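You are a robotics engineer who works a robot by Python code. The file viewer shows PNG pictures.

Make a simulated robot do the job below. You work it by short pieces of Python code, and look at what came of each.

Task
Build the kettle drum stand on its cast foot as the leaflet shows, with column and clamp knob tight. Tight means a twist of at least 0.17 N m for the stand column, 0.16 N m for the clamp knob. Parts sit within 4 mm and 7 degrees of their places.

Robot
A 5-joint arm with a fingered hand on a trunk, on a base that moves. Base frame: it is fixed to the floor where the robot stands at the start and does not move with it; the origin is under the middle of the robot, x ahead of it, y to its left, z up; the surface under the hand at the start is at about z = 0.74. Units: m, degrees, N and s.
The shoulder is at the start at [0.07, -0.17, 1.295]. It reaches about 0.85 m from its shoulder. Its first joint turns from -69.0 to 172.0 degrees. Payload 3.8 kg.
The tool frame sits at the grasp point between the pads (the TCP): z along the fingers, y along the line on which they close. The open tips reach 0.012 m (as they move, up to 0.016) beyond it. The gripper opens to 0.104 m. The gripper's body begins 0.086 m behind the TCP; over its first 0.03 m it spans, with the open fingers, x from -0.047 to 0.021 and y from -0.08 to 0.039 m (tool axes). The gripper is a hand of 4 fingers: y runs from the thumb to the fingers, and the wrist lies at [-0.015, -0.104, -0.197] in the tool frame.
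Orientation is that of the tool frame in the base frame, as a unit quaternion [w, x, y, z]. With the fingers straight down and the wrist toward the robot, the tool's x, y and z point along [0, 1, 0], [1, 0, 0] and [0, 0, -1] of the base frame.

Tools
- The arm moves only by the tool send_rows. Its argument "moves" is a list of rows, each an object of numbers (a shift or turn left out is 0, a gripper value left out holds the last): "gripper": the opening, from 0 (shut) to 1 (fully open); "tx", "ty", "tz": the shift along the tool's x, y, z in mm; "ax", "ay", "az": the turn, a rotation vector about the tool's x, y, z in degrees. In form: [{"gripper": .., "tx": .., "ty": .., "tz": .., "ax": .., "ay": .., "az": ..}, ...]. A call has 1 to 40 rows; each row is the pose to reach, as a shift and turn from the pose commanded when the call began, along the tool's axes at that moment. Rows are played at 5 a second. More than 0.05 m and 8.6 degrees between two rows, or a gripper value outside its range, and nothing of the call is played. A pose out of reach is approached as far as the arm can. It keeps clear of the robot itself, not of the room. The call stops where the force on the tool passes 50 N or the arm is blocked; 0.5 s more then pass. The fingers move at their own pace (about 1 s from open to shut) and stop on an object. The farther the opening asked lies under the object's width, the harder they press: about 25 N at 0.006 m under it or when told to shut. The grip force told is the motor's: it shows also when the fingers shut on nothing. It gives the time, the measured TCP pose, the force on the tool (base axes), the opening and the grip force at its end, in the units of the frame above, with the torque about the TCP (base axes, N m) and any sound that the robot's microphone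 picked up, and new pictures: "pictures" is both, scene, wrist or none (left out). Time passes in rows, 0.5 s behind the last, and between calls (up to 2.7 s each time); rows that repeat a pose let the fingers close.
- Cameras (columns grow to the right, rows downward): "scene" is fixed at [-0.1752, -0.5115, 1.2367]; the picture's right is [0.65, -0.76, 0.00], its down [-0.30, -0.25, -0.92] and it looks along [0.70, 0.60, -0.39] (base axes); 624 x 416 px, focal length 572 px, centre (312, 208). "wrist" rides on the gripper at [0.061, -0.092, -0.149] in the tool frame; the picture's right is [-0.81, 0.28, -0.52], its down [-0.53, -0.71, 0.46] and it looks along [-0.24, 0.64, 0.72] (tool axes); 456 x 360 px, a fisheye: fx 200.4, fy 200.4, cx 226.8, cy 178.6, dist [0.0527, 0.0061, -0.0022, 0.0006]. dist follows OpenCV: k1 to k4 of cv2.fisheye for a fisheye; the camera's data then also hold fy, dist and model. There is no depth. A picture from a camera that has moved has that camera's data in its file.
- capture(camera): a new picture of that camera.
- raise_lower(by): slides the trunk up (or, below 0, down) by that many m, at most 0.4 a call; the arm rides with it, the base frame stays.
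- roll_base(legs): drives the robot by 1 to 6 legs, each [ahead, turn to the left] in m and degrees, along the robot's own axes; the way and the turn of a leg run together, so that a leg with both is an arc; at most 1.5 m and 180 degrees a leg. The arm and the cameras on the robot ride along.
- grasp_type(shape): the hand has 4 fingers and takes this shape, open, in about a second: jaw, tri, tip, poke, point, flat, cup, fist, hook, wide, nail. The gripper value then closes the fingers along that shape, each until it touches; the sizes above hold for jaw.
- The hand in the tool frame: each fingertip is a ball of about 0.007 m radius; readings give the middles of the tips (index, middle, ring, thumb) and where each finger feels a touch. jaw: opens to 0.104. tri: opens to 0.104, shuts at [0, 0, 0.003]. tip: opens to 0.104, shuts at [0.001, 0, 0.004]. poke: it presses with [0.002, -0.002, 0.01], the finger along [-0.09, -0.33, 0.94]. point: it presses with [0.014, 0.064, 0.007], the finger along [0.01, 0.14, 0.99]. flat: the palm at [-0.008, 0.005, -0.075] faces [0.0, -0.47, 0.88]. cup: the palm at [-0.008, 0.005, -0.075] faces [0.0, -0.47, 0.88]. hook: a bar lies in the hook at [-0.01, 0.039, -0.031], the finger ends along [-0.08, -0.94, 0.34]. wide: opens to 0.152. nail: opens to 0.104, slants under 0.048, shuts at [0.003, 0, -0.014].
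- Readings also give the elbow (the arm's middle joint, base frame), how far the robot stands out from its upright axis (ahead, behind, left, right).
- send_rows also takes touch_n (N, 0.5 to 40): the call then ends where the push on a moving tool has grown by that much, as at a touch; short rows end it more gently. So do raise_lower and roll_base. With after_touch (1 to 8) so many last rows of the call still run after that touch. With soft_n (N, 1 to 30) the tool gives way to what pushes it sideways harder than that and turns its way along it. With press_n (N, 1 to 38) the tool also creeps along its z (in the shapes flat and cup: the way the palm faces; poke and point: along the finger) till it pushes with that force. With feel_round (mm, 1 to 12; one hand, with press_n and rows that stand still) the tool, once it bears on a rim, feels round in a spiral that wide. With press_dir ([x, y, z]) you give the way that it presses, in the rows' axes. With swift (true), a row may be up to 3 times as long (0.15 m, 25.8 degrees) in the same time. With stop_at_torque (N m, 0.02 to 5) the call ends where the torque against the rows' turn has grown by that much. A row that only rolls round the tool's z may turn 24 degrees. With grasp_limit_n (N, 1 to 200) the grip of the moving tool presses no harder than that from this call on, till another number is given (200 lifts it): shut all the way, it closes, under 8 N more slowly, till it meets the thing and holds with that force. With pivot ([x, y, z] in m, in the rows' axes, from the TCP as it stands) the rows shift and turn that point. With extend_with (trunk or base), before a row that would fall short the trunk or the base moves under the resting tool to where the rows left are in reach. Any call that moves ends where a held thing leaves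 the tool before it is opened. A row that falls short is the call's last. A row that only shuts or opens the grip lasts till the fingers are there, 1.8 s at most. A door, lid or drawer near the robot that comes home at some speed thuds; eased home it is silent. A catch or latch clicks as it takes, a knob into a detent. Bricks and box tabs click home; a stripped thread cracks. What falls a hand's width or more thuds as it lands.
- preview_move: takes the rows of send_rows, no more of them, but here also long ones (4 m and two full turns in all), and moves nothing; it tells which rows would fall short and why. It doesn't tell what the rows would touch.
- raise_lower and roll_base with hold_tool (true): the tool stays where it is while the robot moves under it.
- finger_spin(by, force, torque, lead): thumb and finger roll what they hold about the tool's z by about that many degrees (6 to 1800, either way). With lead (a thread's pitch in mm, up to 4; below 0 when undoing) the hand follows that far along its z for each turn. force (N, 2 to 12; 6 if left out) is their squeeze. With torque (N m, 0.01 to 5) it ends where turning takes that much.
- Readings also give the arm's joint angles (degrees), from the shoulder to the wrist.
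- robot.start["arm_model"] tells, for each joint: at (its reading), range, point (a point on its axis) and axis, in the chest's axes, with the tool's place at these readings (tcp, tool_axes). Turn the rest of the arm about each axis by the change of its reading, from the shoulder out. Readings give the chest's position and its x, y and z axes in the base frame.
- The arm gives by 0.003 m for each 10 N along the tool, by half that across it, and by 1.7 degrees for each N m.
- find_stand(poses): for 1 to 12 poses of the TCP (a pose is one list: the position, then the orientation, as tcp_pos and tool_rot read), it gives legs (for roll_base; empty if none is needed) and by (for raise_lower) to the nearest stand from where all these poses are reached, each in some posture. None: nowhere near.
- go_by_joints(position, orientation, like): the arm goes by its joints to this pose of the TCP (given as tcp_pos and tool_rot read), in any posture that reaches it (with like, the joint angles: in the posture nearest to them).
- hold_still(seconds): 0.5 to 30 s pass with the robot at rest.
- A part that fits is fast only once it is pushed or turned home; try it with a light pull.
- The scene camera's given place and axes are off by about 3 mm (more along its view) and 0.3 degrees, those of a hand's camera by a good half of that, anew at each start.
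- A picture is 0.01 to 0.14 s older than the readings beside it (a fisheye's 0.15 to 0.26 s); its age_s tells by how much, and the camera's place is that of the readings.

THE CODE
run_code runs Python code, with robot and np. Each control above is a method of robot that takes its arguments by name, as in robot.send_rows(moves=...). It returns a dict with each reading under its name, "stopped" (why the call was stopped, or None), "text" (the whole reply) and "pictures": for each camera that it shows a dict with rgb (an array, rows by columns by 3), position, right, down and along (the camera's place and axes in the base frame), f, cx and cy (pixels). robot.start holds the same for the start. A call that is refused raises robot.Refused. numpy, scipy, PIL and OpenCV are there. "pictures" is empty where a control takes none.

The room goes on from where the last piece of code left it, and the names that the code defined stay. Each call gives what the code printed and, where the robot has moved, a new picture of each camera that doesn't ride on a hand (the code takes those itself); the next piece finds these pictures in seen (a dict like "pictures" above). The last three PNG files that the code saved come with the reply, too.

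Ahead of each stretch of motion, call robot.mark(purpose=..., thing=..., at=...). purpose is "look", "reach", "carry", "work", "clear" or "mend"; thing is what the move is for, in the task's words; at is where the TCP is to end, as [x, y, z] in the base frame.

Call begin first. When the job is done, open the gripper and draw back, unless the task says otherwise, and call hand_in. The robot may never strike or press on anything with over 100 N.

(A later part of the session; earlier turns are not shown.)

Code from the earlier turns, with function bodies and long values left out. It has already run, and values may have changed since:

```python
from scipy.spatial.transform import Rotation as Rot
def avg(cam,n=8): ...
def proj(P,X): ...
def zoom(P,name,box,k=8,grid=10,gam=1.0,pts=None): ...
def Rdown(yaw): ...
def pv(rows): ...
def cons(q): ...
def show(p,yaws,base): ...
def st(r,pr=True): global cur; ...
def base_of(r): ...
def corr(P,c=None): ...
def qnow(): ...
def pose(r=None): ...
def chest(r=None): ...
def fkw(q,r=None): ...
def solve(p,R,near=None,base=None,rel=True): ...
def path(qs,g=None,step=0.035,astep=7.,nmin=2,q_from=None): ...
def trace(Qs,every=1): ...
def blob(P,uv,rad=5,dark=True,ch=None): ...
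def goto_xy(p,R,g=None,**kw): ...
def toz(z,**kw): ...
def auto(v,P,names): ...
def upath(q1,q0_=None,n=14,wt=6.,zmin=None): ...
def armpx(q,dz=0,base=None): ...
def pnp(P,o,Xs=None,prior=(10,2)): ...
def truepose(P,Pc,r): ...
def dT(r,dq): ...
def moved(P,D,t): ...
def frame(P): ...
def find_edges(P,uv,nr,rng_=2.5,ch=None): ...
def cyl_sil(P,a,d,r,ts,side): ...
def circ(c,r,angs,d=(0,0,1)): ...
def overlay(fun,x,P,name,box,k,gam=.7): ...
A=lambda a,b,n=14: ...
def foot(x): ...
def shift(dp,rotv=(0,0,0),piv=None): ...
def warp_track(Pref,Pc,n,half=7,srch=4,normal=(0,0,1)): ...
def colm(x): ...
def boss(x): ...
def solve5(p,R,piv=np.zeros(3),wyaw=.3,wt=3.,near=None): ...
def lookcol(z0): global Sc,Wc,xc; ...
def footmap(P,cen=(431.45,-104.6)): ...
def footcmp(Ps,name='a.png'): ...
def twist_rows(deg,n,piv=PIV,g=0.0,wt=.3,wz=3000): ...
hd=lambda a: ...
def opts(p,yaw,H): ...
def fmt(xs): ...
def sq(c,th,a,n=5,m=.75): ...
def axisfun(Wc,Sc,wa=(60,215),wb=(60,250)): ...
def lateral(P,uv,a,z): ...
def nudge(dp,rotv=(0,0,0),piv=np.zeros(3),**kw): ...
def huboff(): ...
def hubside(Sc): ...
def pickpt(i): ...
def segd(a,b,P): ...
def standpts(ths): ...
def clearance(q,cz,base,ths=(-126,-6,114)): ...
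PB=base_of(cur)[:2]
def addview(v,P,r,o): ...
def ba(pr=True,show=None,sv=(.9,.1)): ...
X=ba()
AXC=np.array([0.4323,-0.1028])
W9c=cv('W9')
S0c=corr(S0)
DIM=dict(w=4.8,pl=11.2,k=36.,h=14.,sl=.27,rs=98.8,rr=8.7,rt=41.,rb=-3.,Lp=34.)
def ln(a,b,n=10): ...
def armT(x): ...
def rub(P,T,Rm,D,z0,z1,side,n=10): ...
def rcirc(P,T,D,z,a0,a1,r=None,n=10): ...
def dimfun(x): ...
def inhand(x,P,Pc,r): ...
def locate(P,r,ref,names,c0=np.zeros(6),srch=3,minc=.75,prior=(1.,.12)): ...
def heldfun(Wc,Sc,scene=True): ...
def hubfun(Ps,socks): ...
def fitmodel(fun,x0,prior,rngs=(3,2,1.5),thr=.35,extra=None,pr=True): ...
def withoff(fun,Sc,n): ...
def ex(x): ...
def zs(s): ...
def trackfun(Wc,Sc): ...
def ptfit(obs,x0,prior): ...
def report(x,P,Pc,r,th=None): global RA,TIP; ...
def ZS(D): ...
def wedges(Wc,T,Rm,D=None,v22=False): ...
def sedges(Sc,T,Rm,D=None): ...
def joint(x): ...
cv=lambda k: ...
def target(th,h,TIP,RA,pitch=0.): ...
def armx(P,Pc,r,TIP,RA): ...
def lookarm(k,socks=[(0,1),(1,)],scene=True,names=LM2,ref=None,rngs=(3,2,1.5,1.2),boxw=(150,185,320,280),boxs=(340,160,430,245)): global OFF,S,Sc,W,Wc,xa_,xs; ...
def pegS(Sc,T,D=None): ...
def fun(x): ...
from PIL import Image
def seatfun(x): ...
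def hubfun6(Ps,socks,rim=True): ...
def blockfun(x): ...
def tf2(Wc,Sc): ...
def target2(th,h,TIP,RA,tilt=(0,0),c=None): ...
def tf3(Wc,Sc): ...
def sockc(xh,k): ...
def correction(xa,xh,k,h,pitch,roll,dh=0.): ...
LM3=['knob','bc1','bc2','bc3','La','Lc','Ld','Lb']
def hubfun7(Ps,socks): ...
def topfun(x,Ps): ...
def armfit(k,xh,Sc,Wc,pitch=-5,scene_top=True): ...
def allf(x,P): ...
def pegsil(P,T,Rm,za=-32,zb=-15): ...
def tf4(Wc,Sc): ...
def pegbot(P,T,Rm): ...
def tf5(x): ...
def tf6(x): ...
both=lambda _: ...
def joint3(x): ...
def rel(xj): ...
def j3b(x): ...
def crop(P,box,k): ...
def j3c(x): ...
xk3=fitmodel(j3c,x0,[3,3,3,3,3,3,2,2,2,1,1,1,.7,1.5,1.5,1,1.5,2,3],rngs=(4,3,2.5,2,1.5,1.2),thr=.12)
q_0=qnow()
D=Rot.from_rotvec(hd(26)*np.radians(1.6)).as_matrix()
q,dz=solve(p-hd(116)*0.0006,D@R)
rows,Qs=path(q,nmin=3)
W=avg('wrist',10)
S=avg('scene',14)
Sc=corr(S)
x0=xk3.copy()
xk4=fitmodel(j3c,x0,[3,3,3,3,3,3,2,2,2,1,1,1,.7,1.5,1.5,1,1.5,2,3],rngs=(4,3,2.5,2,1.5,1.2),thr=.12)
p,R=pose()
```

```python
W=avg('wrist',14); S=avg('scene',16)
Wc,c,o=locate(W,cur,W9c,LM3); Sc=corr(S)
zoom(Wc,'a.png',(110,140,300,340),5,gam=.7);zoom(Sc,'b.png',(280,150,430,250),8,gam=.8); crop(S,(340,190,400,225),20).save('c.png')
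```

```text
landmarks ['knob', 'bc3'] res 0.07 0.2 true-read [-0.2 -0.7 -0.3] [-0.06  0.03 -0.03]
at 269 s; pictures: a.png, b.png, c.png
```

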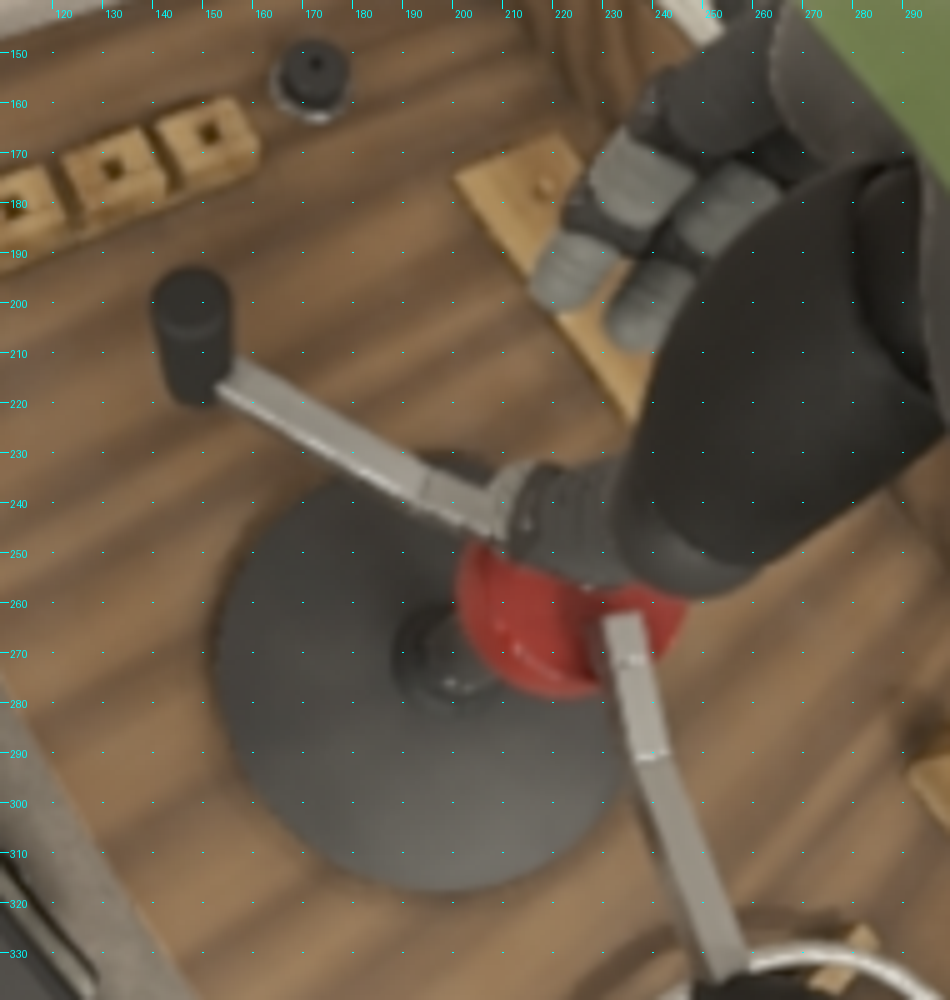

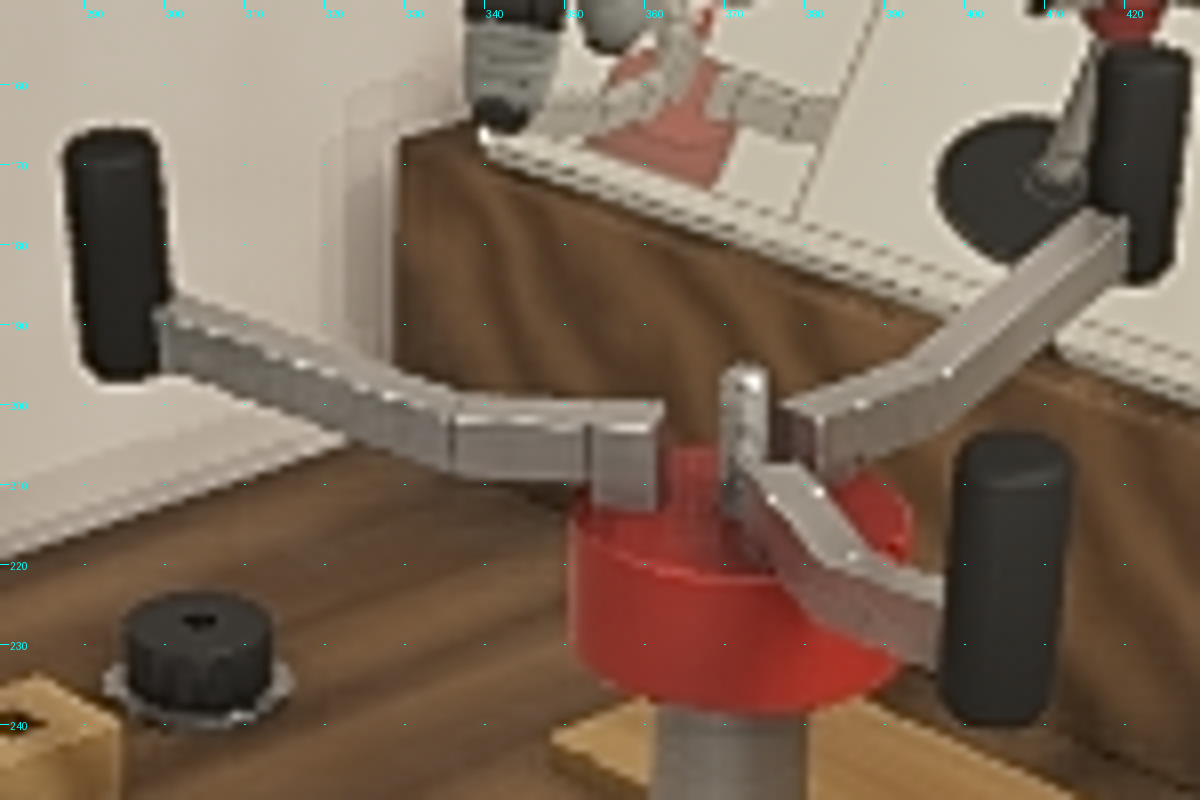

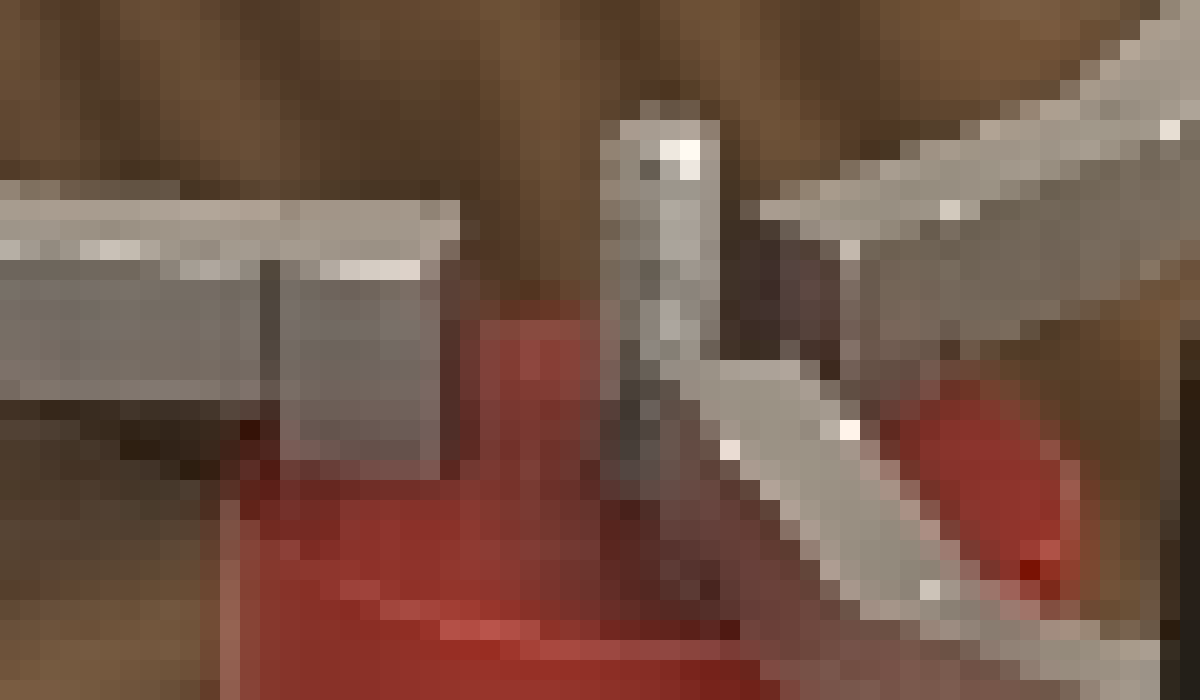

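```python
def three(x):
    o=[]
    for k in range(3):
        th,z,pit,rol,hdg=x[2]+120*(k-1),*x[3+4*k:7+4*k]
        xa=np.r_[np.r_[x[:2],0]+hd(th)*(13.3-0.3*pit)+[0,0,z],th+hdg,pit,rol]; T,Rm=armT(xa); D=DIM;b=D['w'];zs=ZS(D);h=D['h']
        s=np.sign((Rm.T@(Sc['position']-T([30,0,0])))[1])
        o+=topfun(xa,[Sc])[:2]+[(Sc,T(ln([42,-s*b,zs(42)],[75,-s*b,zs(75)]))),(Sc,T(ln([44,s*b,zs(44)-h],[75,s*b,zs(75)-h])))]+[rub(Sc,T,Rm,D,24,42,1),rub(Sc,T,Rm,D,24,42,-1)]+sedges(Sc,T,Rm)[2:]
        if k==0: o+=topfun(xa,[Sc])[2:]
        if k==1: o+=topfun(xa,[Sc])[2:]
    return o
x0=np.r_[AXC*1000,-5,931,-3,0,0,931,-3,0,0,931,-3,0,0]
x3=fitmodel(three,x0,[.5,.5,3]+[3,2,2,2]*3,rngs=(3,2.5,2,1.5,1.2),thr=.12)
print('heights',x3[3::4].round(1),'pitch',x3[4::4].round(1))
overlay(three,x3,Sc,'b.png',(280,150,430,250),8)
zoom(S0c,'a.png',(335,110,450,190),10,gam=1,grid=0)
```

```text
fit [ 432.69 -103.1    -5.39  931.05   -2.91   -0.28    0.03  930.65   -3.21    1.78    1.16  932.28   -3.39   -5.     -0.93] sd [0.47 0.35 0.68 0.34 0.16 0.68 0.81 0.28 0.2  0.63 0.88 0.29 0.45 1.05 1.27] res [(10, 0.1), (10, -0.0), (8, 0.1), (10, -0.2), (10, 0.1), (10, -0.2), (10, 0.1), (4, 0.0), (10, 0.0), (10, -0.1), (10, 0.3), (10, -0.1), (10, 0.1), (10, -0.1), (8, -0.0), (5, 0.0), (10, -0.2), (10, 0.1), (10, -0.2), (9, 0.4), (10, 0.0), (10, -0.0), (10, 0.1)]
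heights [931.  930.7 932.3] pitch [-2.9 -3.2 -3.4]
at 269 s; pictures: b.png, a.png
```

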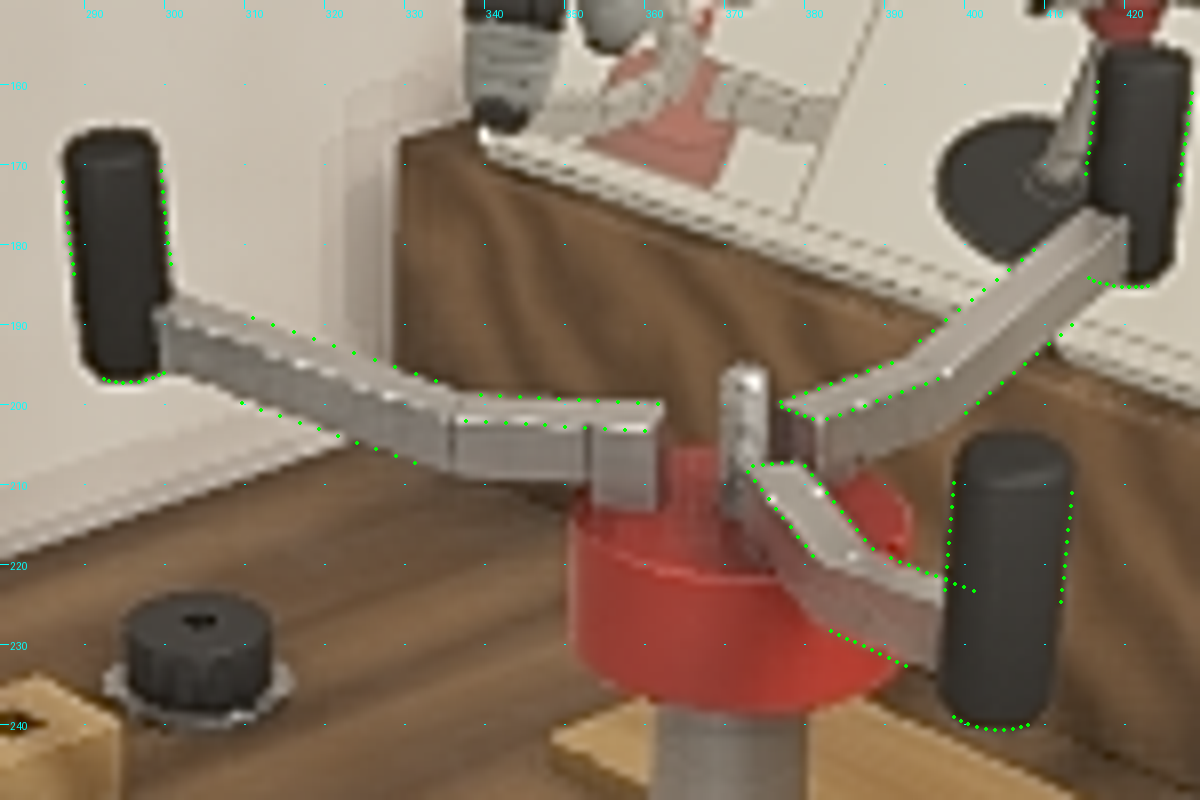

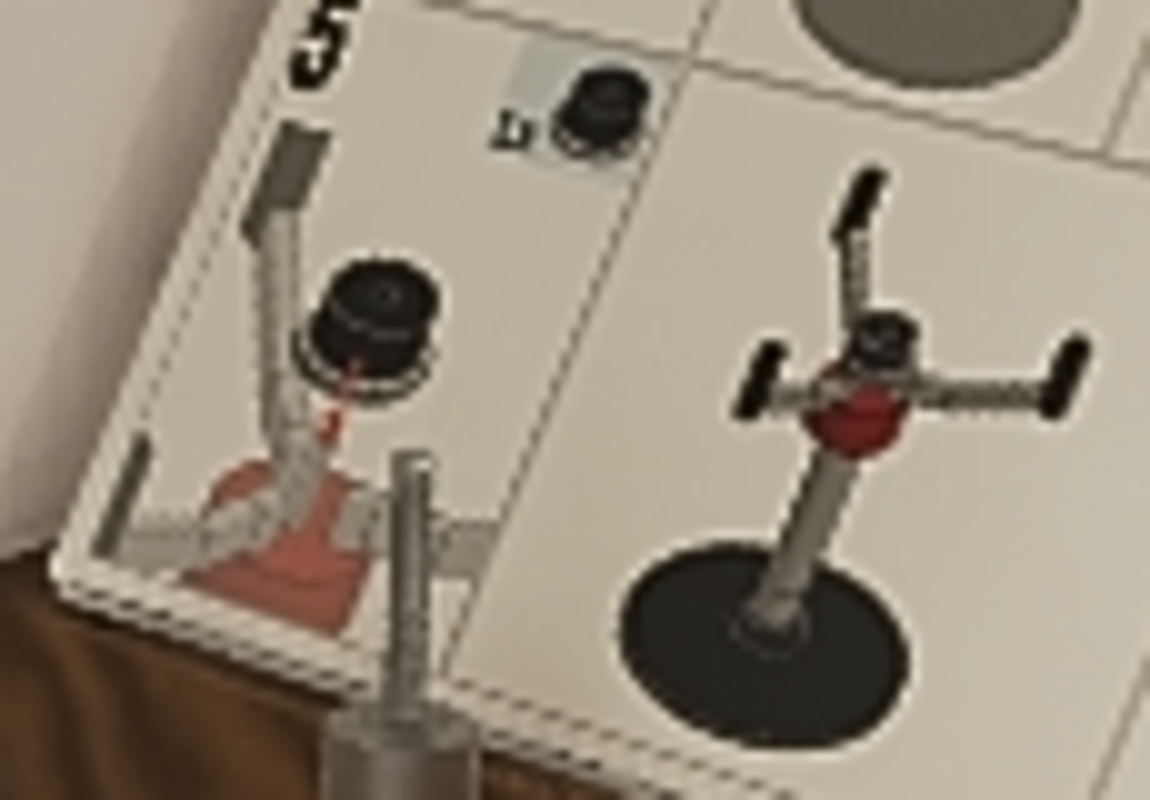

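```python
def knobfun(Ps):
    def fun(x):
        c=np.array([x[0],x[1],x[2]])/1000; rb,H,rf=x[3]/1000,x[4]/1000,x[5]/1000; up=np.array([0,0,1.]); o=[]
        for P in Ps:
            v=np.degrees(np.arctan2(*(P['position']-c)[[1,0]]))
            o+=[(P,cyl_sil(P,c,up,rb,np.linspace(H*.5,H*.85,4),s)) for s in (1,-1)]
            o+=[(P,circ(c+up*H,rb-.0005,np.linspace(v+115,v+245,9))),(P,circ(c+up*0.002,rb,np.linspace(v-55,v+55,9))),(P,circ(c+up*.001,rf,np.linspace(v-95,v+95,12)))]
        return o
    return fun
kf=knobfun([Sc,Wc]); xkn=fitmodel(kf,[586.4,158.9,741,16.5,21,20.5],[2,2,2,2,3,2],rngs=(2,1.5,1.2),thr=.1)
overlay(kf,xkn,Sc,'a.png',(285,215,325,248),28,gam=.6); overlay(kf,xkn,Wc,'b.png',(155,138,190,172),28,gam=.6)
uv=proj(W9c,np.array([X['knob']]))[0].astype(int); overlay(knobfun([W9c]),xkn,W9c,'c.png',(uv[0]-22,uv[1]-18,uv[0]+22,uv[1]+24),22,gam=.6)
```

```text
fit [586.74 158.89 742.61  18.13  18.42  17.43] sd [0.45 0.41 0.42 0.22 0.44 0.3 ] res [(4, -0.4), (4, -0.4), (9, -0.0), (9, 0.1), (12, -0.1), (4, 0.3), (4, 0.3), (9, -0.0), (9, 0.0), (12, 0.1)]
at 269 s; pictures: a.png, b.png, c.png
```

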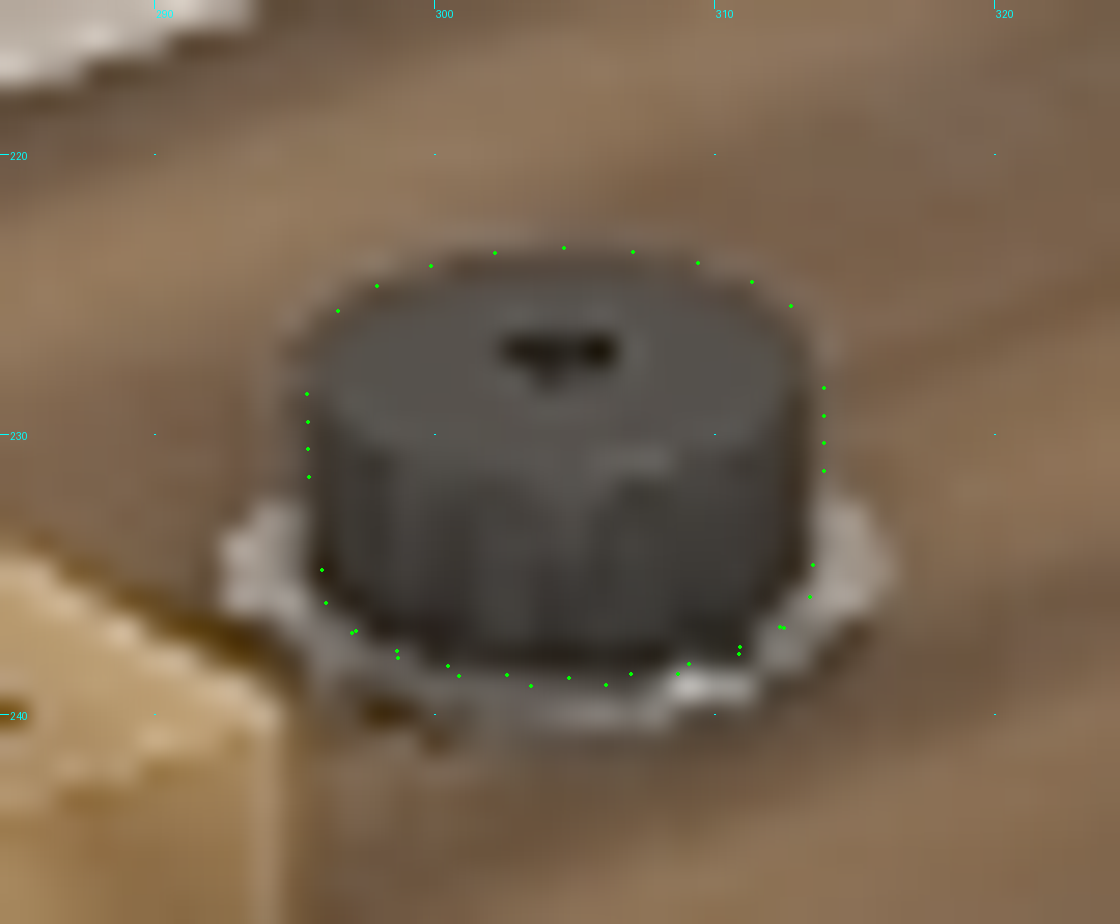

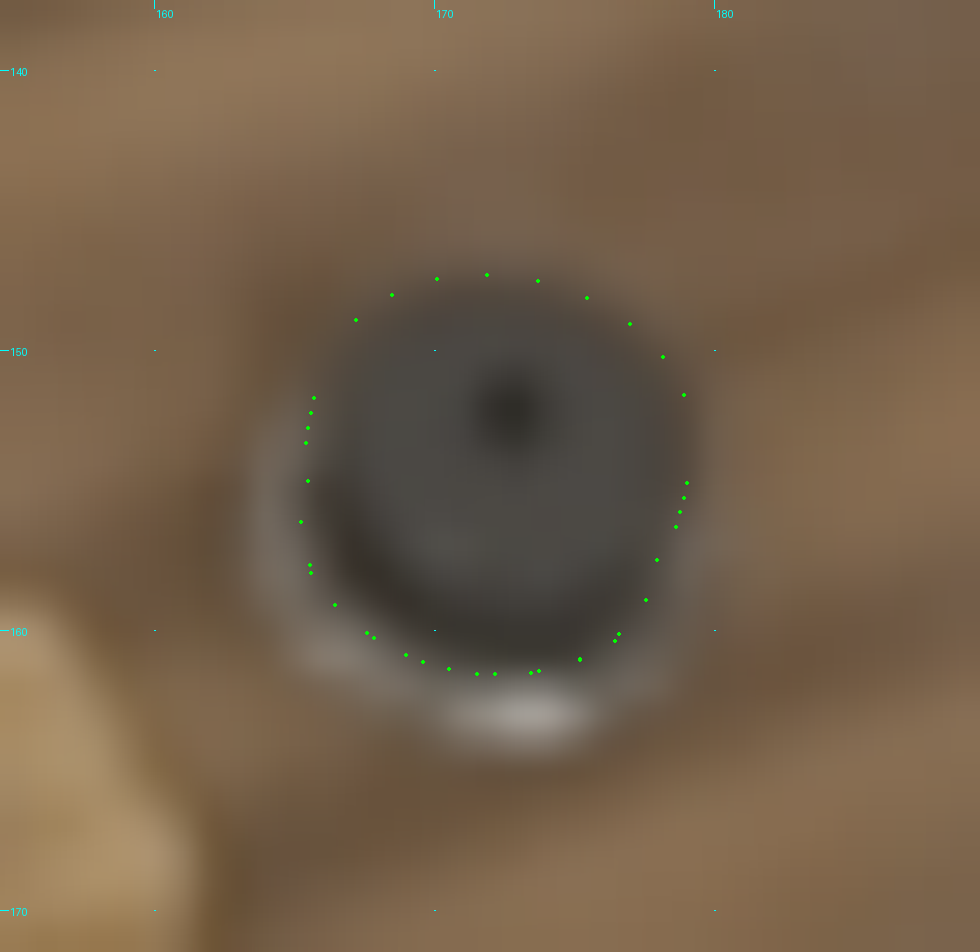

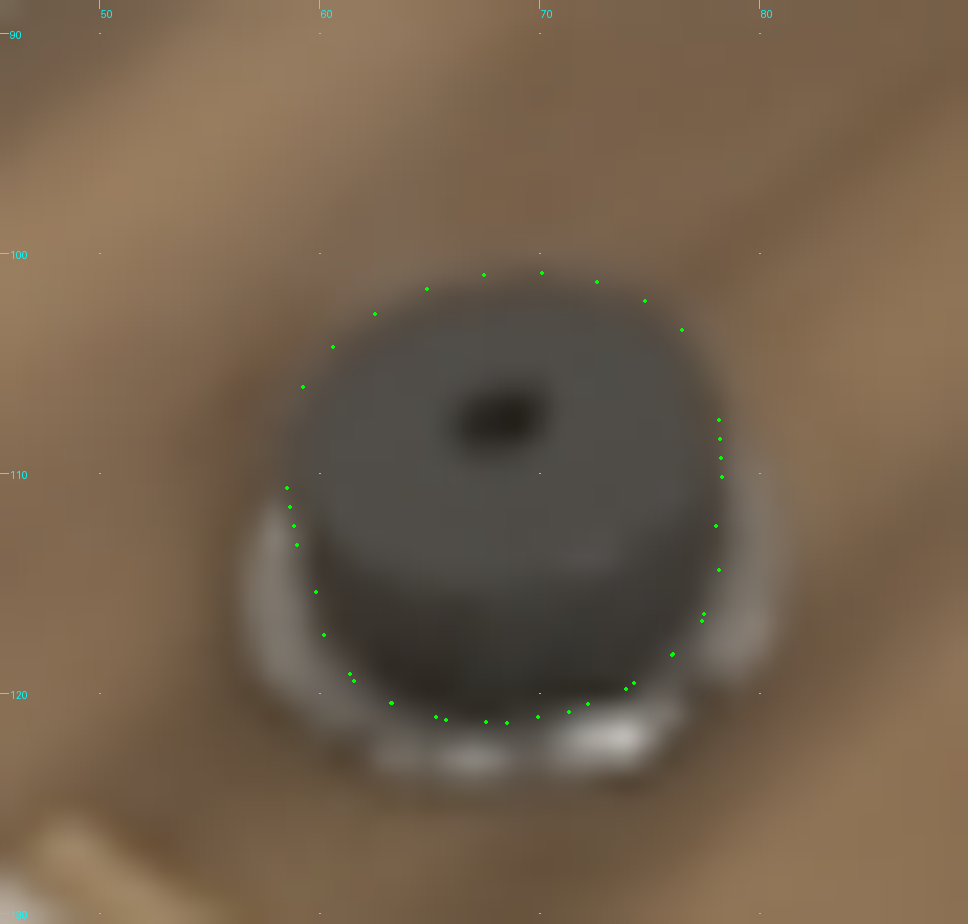

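```python
KN=np.array([0.5866,0.1589,0.757]); THS=(-125,-5,115)
for H in (50,54,58,62,66):
    for yaw in (30,45,60,75,90):
        for x in opts(KN,yaw,H):
            E,cl=clearance(x[:5],x[5],(PB[0],PB[1],H),ths=THS); print(H,yaw,np.round(x,2),E.round(2),min(cl.values(),key=lambda v:v[1]))
print()
for H in (42,44,46,48):
    for yaw in (35,45,55,65):
        for x in opts(np.r_[AXC,0.95],yaw,H):
            E,cl=clearance(x[:5],x[5],(PB[0],PB[1],H),ths=THS); print(H,yaw,np.round(x,3),E.round(2),min(cl.values(),key=lambda v:v[1]))
```

```text
50 45 [-57.02 142.46  87.16  -2.09 146.57   1.05] [ 0.39 -0.05  1.17] ('fore', 49)
50 60 [-46.42 139.21  83.83  15.39 131.57   0.97] [ 0.38 -0.08  1.12] ('fore', 39)
54 45 [-58.87 135.59  87.56  -5.28 143.07   1.08] [ 0.4  -0.05  1.18] ('fore', 55)
54 60 [-49.92 131.76  84.72  10.13 127.07   1.02] [ 0.39 -0.08  1.14] ('fore', 52)
54 75 [-43.83 130.9   78.74  27.85 115.07   0.96] [ 0.39 -0.1   1.1 ] ('fore', 47)
58 45 [-59.99 128.69  87.44  -7.42 139.57   1.1 ] [ 0.41 -0.05  1.18] ('fore', 58)
58 60 [-52.2  124.15  85.05   6.42 122.57   1.06] [ 0.41 -0.08  1.16] ('fore', 60)
58 75 [-47.5  123.19  79.3   22.85 110.07   1.02] [ 0.4  -0.09  1.12] ('fore', 61)
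58 90 [-44.09 124.39  72.15  40.6  100.07   0.97] [ 0.4  -0.09  1.09] ('fore', 52)
62 45 [-60.58 121.78  86.82  -8.76 136.07   1.12] [ 0.42 -0.05  1.19] ('fore', 61)
62 60 [-53.63 116.96  84.16   4.5  118.57   1.1 ] [ 0.41 -0.08  1.16] ('fore', 65)
62 75 [-49.93 115.75  78.8   19.86 105.57   1.07] [ 0.41 -0.09  1.14] ('fore', 65)
62 90 [-47.61 117.31  71.5   37.05  95.57   1.02] [ 0.41 -0.08  1.11] ('fore', 57)
66 45 [-60.75 114.88  85.71  -9.45 132.57   1.14] [ 0.42 -0.05  1.19] ('fore', 61)
66 60 [-54.48 110.22  82.31   3.85 115.07   1.12] [ 0.42 -0.08  1.16] ('fore', 66)
66 75 [-51.45 109.18  76.75  18.98 102.07   1.1 ] [ 0.42 -0.08  1.14] ('fore', 67)
66 90 [-50.04 110.46  70.22  34.93  91.57   1.07] [ 0.42 -0.08  1.12] ('fore', 62)

42 35 [-53.387  92.456 117.84  -32.042  98.07    1.376] [ 0.31 -0.36  1.36] ('hand', 52)
42 45 [-52.991  91.459 114.011 -22.197  89.07    1.381] [ 0.31 -0.36  1.36] ('hand', 51)
42 55 [-53.439  91.991 110.136 -12.342  81.57    1.387] [ 0.31 -0.36  1.37] ('hand', 53)
42 65 [-54.239  94.169 106.615  -2.969  75.57    1.386] [ 0.32 -0.35  1.38] ('hand', 53)
44 35 [-53.093  87.366 116.031 -31.43   94.57    1.39 ] [ 0.31 -0.36  1.36] ('hand', 52)
44 45 [-53.038  86.862 112.095 -21.484  86.07    1.396] [ 0.3  -0.36  1.36] ('hand', 52)
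44 55 [-53.694  88.398 108.463 -11.858  79.57    1.397] [ 0.31 -0.36  1.37] ('hand', 51)
44 65 [-54.74   90.593 104.93   -2.466  73.57    1.399] [ 0.32 -0.35  1.38] ('hand', 53)
46 35 [-52.557  81.794 113.717 -30.371  90.57    1.407] [ 0.3  -0.36  1.35] ('hand', 53)
46 45 [-52.924  82.265 109.927 -20.526  83.07    1.412] [ 0.3  -0.36  1.36] ('hand', 52)
46 55 [-53.881  84.298 106.435 -10.998  77.07    1.413] [ 0.3  -0.35  1.37] ('hand', 52)
46 65 [-55.129  86.998 103.111  -1.788  71.57    1.412] [ 0.31 -0.35  1.38] ('hand', 53)
48 35 [-51.871  76.742 111.249 -29.236  87.07    1.423] [ 0.29 -0.36  1.35] ('hand', 52)
48 45 [-52.645  77.673 107.475 -19.314  80.07    1.429] [ 0.29 -0.36  1.36] ('hand', 53)
48 55 [-53.897  80.689 104.4   -10.13   75.07    1.424] [ 0.3  -0.35  1.37] ('hand', 50)
48 65 [-55.319  83.882 101.296  -1.095  70.07    1.421] [ 0.31 -0.34  1.38] ('hand', 50)
at 269 s; pictures: none, as the robot has not moved
```

```python
robot.mark(purpose='reach',thing='clamp knob',at=[float(v) for v in KN])
r=st(robot.roll_base(legs=[[0,round(61-base_of(cur)[2],1)]])); print(base_of(cur))
r=st(robot.grasp_type(shape='tip'))
q,dz=solve(KN,Rdown(50),near=np.array([-58,121,86,-5,131])); print(q.round(1),dz,clearance(q,cur['chest position'][2]+dz,base_of(cur),ths=THS))
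way=upath(q,wt=.5); rows,Qs=path(way,g=0.56,step=0.045,astep=8); print(len(rows)); trace(Qs); pv(rows)
```

```text
t 270.9 stop None | tcp [0.3983, 0.0963, 1.0035] yaw 43.1 zaxis [-0.13   0.141 -0.981] | F [-0.4, 0.5, 0.2] T [0.01, 0.01, -0.02] | w 0.031 0.0 | q [-51.6, 89.7, 0.0, 121.4, 0.0, -33.9, 110.7] chest [-0.1013, -0.0441, 1.4199]
(-0.10154165, -0.04453775, np.float64(61.10009858154628))
t 271.8 stop None | tcp [0.3985, 0.0968, 1.0036] yaw 42.9 zaxis [-0.129  0.141 -0.981] | F [-0.3, 0.1, -0.7] T [-0.03, 0.0, -0.02] | w 0.092 0.1 | q [-51.5, 89.7, 0.0, 121.4, 0.0, -33.9, 110.7] chest [-0.1013, -0.0432, 1.4199]
[-57.5 121.   86.9  -4.7 130.1] -0.30880652989254515 (array([ 0.41428787, -0.06223674,  1.18010181]), {'col': ('fore', 99), -125: ('fore', 127), -5: ('fore', 95), 115: ('fore', 61)})
7
    [-52.  92. 120. -33. 111.] [0.409 0.097 1.005] tilt 9.0 yaw 44
    [-53.  97. 117. -31. 111.] [0.433 0.1   1.009] tilt 5.0 yaw 48
    [-54. 106. 110. -26. 114.] [0.474 0.113 1.018] tilt 1.1 yaw 51
    [-55. 112. 103. -19. 119.] [0.513 0.128 1.031] tilt 0.3 yaw 52
    [-56. 117.  95. -12. 124.] [0.55  0.144 1.047] tilt 0.1 yaw 51
    [-57. 120.  90.  -7. 128.] [0.574 0.154 1.06 ] tilt 0.0 yaw 51
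    [-58. 121.  87.  -5. 130.] [0.586 0.159 1.066] tilt 0.0 yaw 50
    [-58. 121.  87.  -5. 130.] [0.586 0.159 1.066] tilt 0.0 yaw 50
at 273 s; pictures: scene
```

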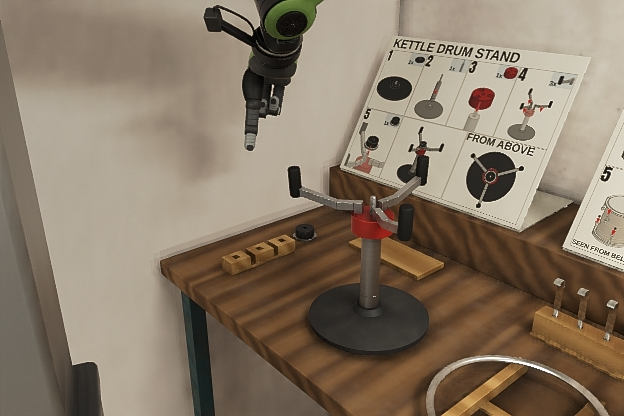

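```python
r=st(robot.send_rows(moves=rows))
r=toz(0.80)
```

```text
t 277.5 stop None | tcp [0.5861, 0.1574, 1.0648] yaw 50.0 zaxis [-0.001 -0.002 -1.   ] | F [0.0, 0.1, 0.5] T [0.01, 0.02, -0.04] | w 0.0578 0.0 | q [-57.7, 121.0, 0.0, 86.9, 0.0, -4.7, 130.1] chest [-0.1012, -0.0433, 1.4199]
    {"joints allow a turn about the tool's z of": [0.0, 0.0]}
t 281.0 stop None | tcp [0.5851, 0.1589, 0.8015] yaw 50.0 zaxis [-0.    -0.006 -1.   ] | F [0.6, 1.0, 0.4] T [0.0, 0.0, -0.01] | w 0.0578 0.1 | q [-57.8, 121.1, 0.0, 86.8, 0.0, -4.7, 130.2] chest [-0.1018, -0.0426, 1.1554]
at 281 s; pictures: scene
```

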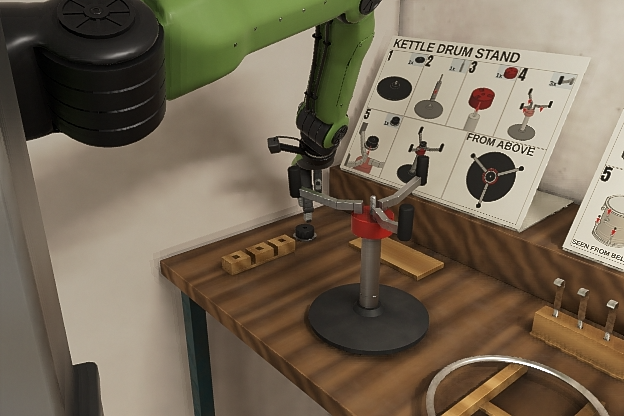

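```python
W=avg('wrist',12); S=avg('scene',8)
Wc,c,o=locate(W,cur,W9c,['bc1','bc2','bc3','La','Lc','Ld','Lb']); Sc=corr(S)
def knobfun(Ps):
    def fun(x):
        c=np.array([x[0],x[1],x[2]])/1000; rb,H,rf=x[3]/1000,x[4]/1000,x[5]/1000; up=np.array([0,0,1.]); o=[]
        for P in Ps:
            v=np.degrees(np.arctan2(*(P['position']-c)[[1,0]]))
            o+=[(P,circ(c+up*H,rb-.0005,np.linspace(v+95,v+265,12))),(P,circ(c+up*0.002,rb,np.linspace(v-75,v+75,12))),(P,circ(c+up*H,0.004,np.linspace(0,330,12)))]
        return o
    return fun
overlay(knobfun([Wc]),xkn,Wc,'a.png',(150,160,270,280),9,gam=.6)
Image.fromarray(np.uint8(np.clip(W['rgb'],0,255))).resize((1368,1080),Image.LANCZOS).save('w.png')
print(cur['fingertips'])
```

```text
too few landmarks {'bc3': (np.float64(241.27880487756855), np.float64(301.5590240631544))}
[[0.0008, 0.0358, 0.0041], [-0.0088, -0.0028, -0.0472], [-0.0254, -0.007, -0.0557], [0.0, -0.0366, 0.003]]
at 281 s; pictures: a.png, w.png
```

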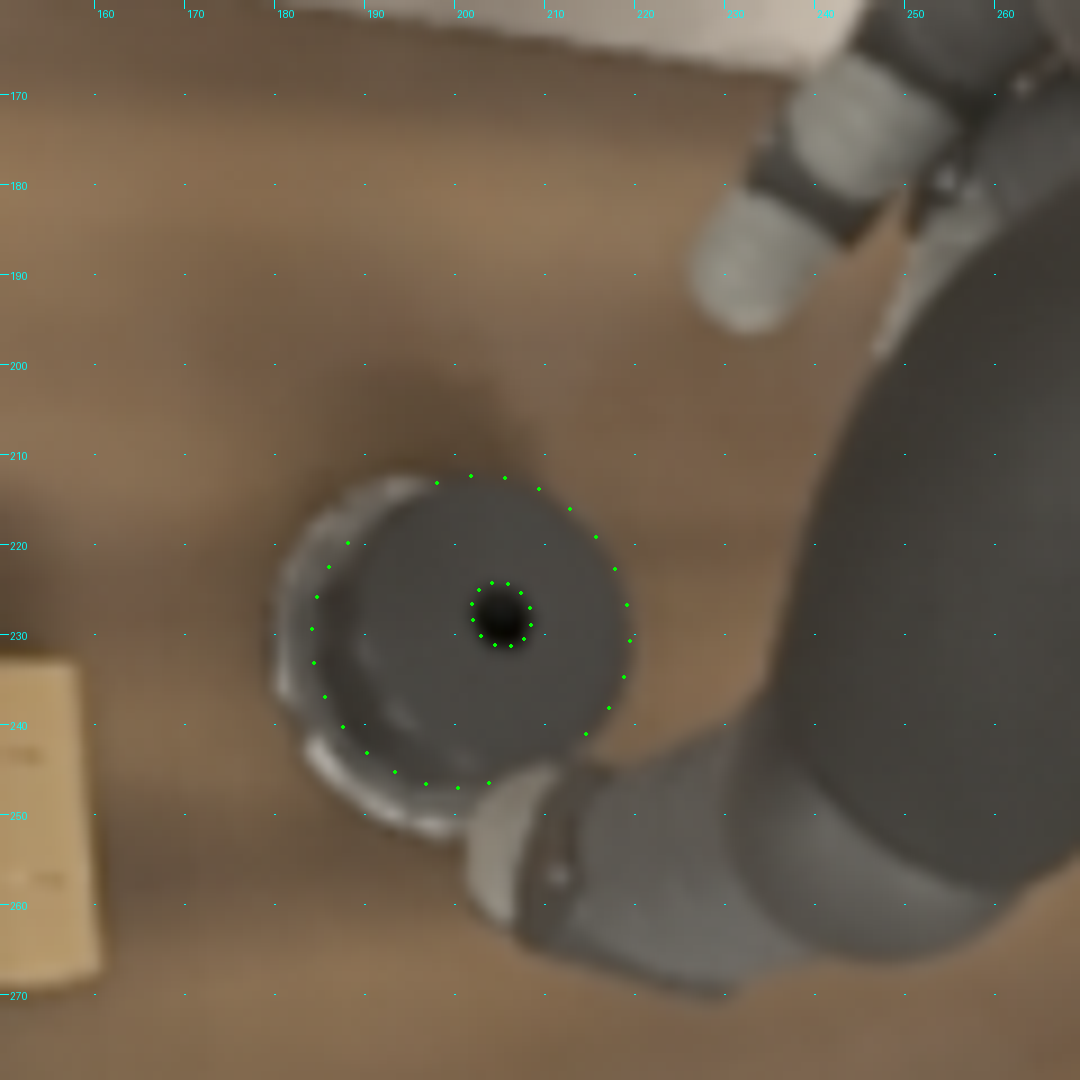

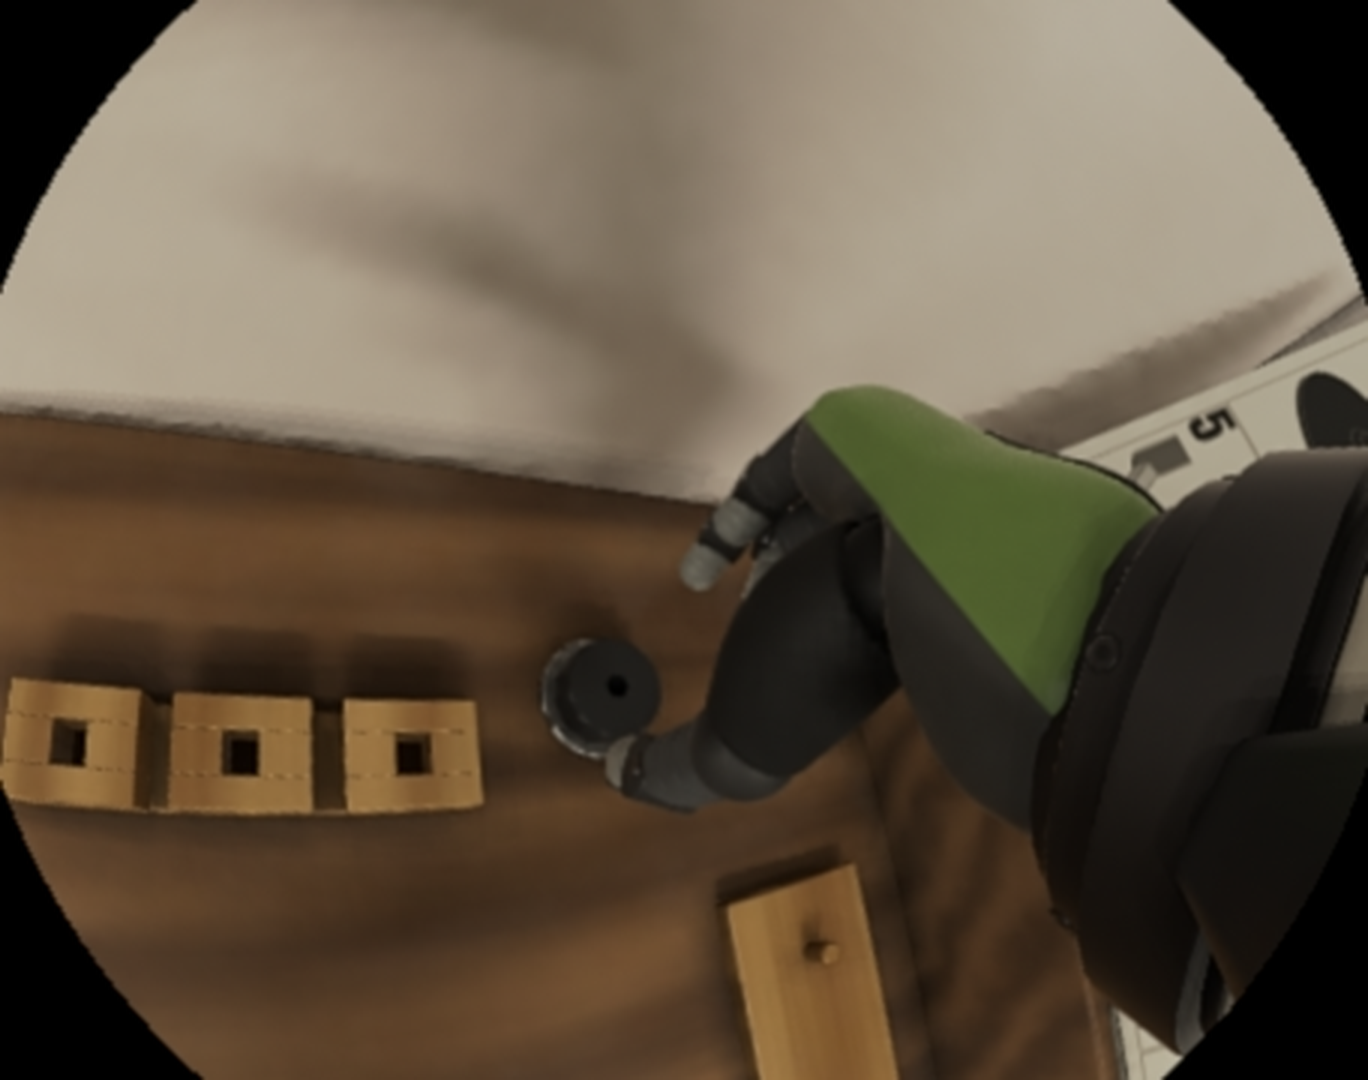

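```python
r=toz(0.7575,touch_n=5)
r=st(robot.send_rows(moves=[{'gripper':0.42},{'gripper':0.2},{'gripper':0.2}],grasp_limit_n=11)); print(r['fingertips'])
```

```text
t 284.3 stop None | tcp [0.5874, 0.1582, 0.7561] yaw 49.9 zaxis [-0.    -0.006 -1.   ] | F [-0.3, 0.0, 0.4] T [0.03, -0.02, 0.0] | w 0.0578 0.1 | q [-58.0, 121.3, 0.0, 86.8, 0.0, -4.8, 130.4] chest [-0.1014, -0.0419, 1.113]
t 286.4 stop None | tcp [0.5872, 0.1582, 0.7559] yaw 49.9 zaxis [-0.    -0.006 -1.   ] | F [0.1, 0.4, -0.6] T [-0.04, 0.0, 0.01] | w 0.0325 11.4 | q [-58.0, 121.3, 0.0, 86.8, 0.0, -4.8, 130.4] chest [-0.1013, -0.0419, 1.113]
    {'mean force': [-0.09, 0.06, 0.12], 'touch': [[-0.0003, 0.0173, 0.004], None, None, [0.0017, -0.0202, 0.003]], "joints allow a turn about the tool's z of": [0.0, 0.0]}
[[0.0005, 0.0212, 0.0043], [-0.0088, -0.0039, -0.0529], [-0.0249, -0.007, -0.061], [-0.0003, -0.0249, 0.003]]
at 286 s; pictures: scene
```

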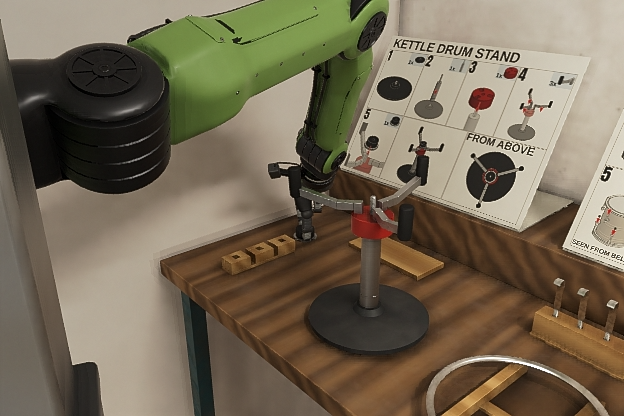

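```python
W=avg('wrist',12); S=avg('scene',8); Wc=corr(W); Sc=corr(S)
overlay(knobfun([Wc]),xkn,Wc,'a.png',(170,160,280,260),10,gam=.6)
Wk0=Wc; rk0=dict(cur)
bx,by,bH=base_of(cur)
qk,dz=solve(np.r_[AXC,0.97],Rdown(52),near=np.array([-54,85,108,-13,79]),base=(bx,by,45)); print(qk.round(1),dz,cur['chest position'][2]+dz)
way=upath(qk,wt=3.); rows,Qs=path(way,step=0.04,astep=8); print(len(rows)); trace(Qs)
```

```text
[-53.6  84.9 108.1 -13.9  79.3] 0.31697849636045905 1.4299784963604592
8
    [-57. 119.  88.  -5. 127.] [0.579 0.152 0.753] tilt 0.2 yaw 51
    [-56. 115.  92.  -7. 122.] [0.565 0.138 0.744] tilt 0.1 yaw 53
    [-54. 109.  96.  -9. 113.] [0.541 0.119 0.727] tilt 0.0 yaw 57
    [-53. 103.  99. -10. 104.] [0.515 0.101 0.709] tilt 0.0 yaw 60
    [-53.  97. 103. -11.  96.] [0.487 0.083 0.69 ] tilt 0.0 yaw 63
    [-53.  91. 106. -13.  87.] [0.458 0.065 0.671] tilt 0.0 yaw 66
    [-53.  87. 107. -13.  82.] [0.438 0.053 0.659] tilt 0.0 yaw 67
    [-54.  85. 108. -14.  79.] [0.428 0.048 0.653] tilt 0.0 yaw 68
    [-54.  85. 108. -14.  79.] [0.428 0.048 0.653] tilt 0.0 yaw 68
at 286 s; pictures: a.png
```

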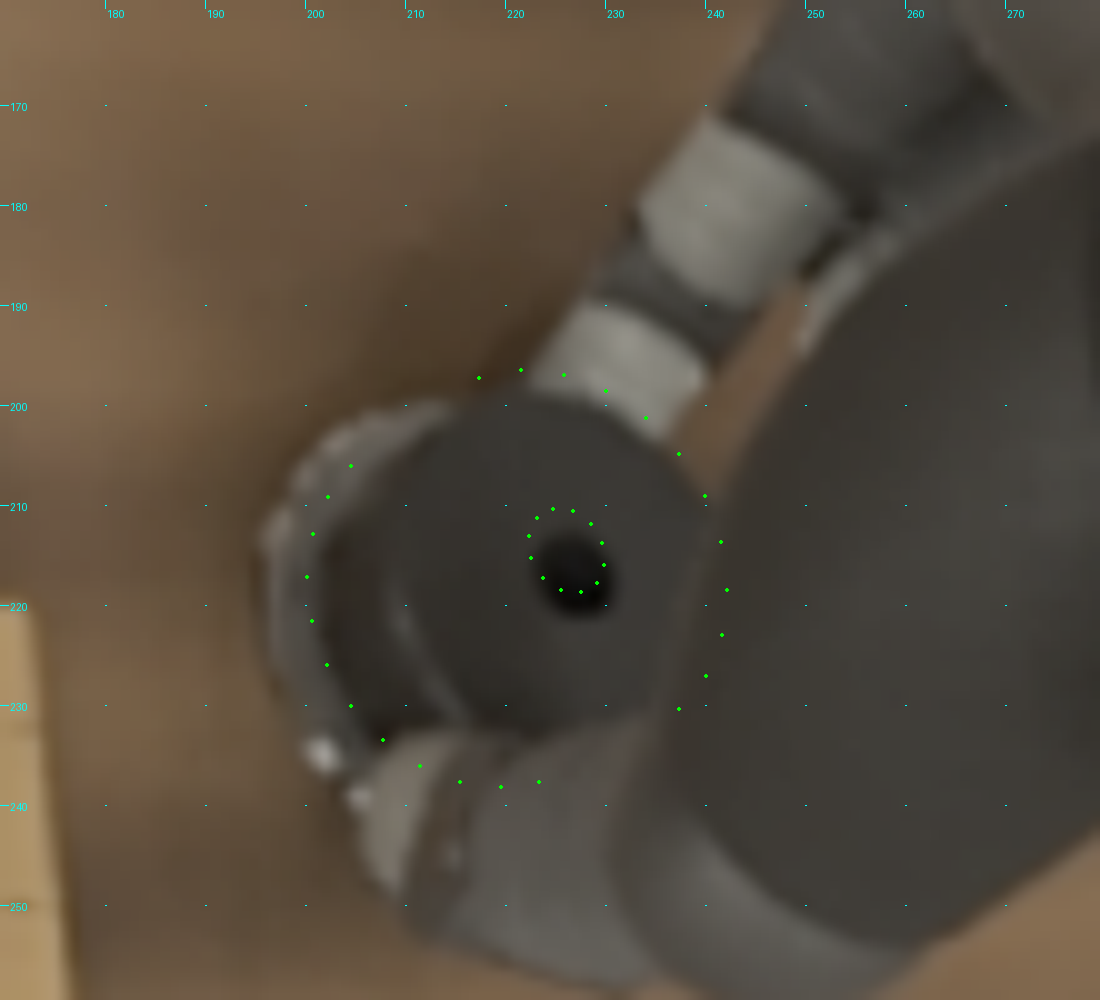

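```python
robot.mark(purpose='carry',thing='clamp knob',at=[float(AXC[0]),float(AXC[1]),0.954])
r=st(robot.raise_lower(by=0.355))
assert r['grip_width']>0.028
way=upath(qk,wt=3.); rows,Qs=path(way,step=0.04,astep=8); assert min(fkw(q)[0][2] for q in Qs)>1.0
r=st(robot.send_rows(moves=rows))
r=st(robot.roll_base(legs=[[0,round(45-base_of(cur)[2],1)]])); print(base_of(cur))
```

```text
t 291.0 stop None | tcp [0.5884, 0.1585, 1.1109] yaw 50.1 zaxis [-0.002  0.001 -1.   ] | F [0.4, -0.1, -0.4] T [0.02, 0.0, 0.0] | w 0.0325 10.9 | q [-57.5, 120.9, 0.0, 86.9, 0.0, -4.6, 129.9] chest [-0.1011, -0.043, 1.4643]
    {'touch': [[0.0001, 0.0171, 0.0038], None, None, [0.0015, -0.0194, 0.0028]]}
t 293.0 stop None | tcp [0.4263, 0.0462, 1.0065] yaw 68.0 zaxis [-0.005 -0.005 -1.   ] | F [-0.7, -0.2, -0.7] T [0.02, 0.01, -0.04] | w 0.0325 10.9 | q [-53.9, 85.3, 0.0, 108.3, 0.0, -14.2, 79.8] chest [-0.1016, -0.0434, 1.4653]
    {'touch': [[0.0, 0.0168, 0.0048], None, None, [0.0008, -0.0204, 0.0028]], "joints allow a turn about the tool's z of": [0.0, -10.0]}
t 294.7 stop None | tcp [0.4317, -0.1048, 1.0054] yaw 51.8 zaxis [-0.007 -0.002 -1.   ] | F [0.6, 0.7, -1.1] T [-0.02, 0.01, 0.02] | w 0.0325 11.0 | q [-54.0, 85.5, 0.0, 108.3, 0.0, -14.1, 80.0] chest [-0.1019, -0.0437, 1.4653]
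    {'touch': [[-0.0003, 0.0165, 0.0049], None, None, [0.0008, -0.0199, 0.0032]]}
(-0.10225355, -0.044053550000000004, np.float64(45.0))
at 295 s; pictures: scene
```

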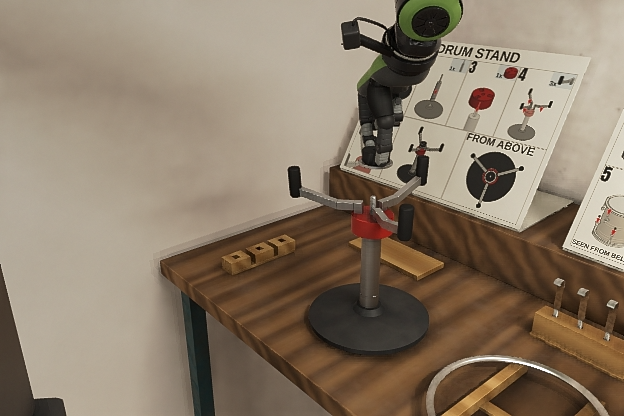

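```python
W=avg('wrist',12); S=avg('scene',12); Wc,c,o=locate(W,cur,W9c,['bc1','bc2','bc3','La','Lc','Ld','Lb']); Sc=corr(S)
zoom(Wc,'a.png',(130,150,280,300),7,gam=.6); zoom(Sc,'b.png',(330,130,420,230),11,gam=.7)
```

```text
too few landmarks {'bc3': (np.float64(211.74639862458793), np.float64(174.89313476835102))}
at 295 s; pictures: a.png, b.png
```

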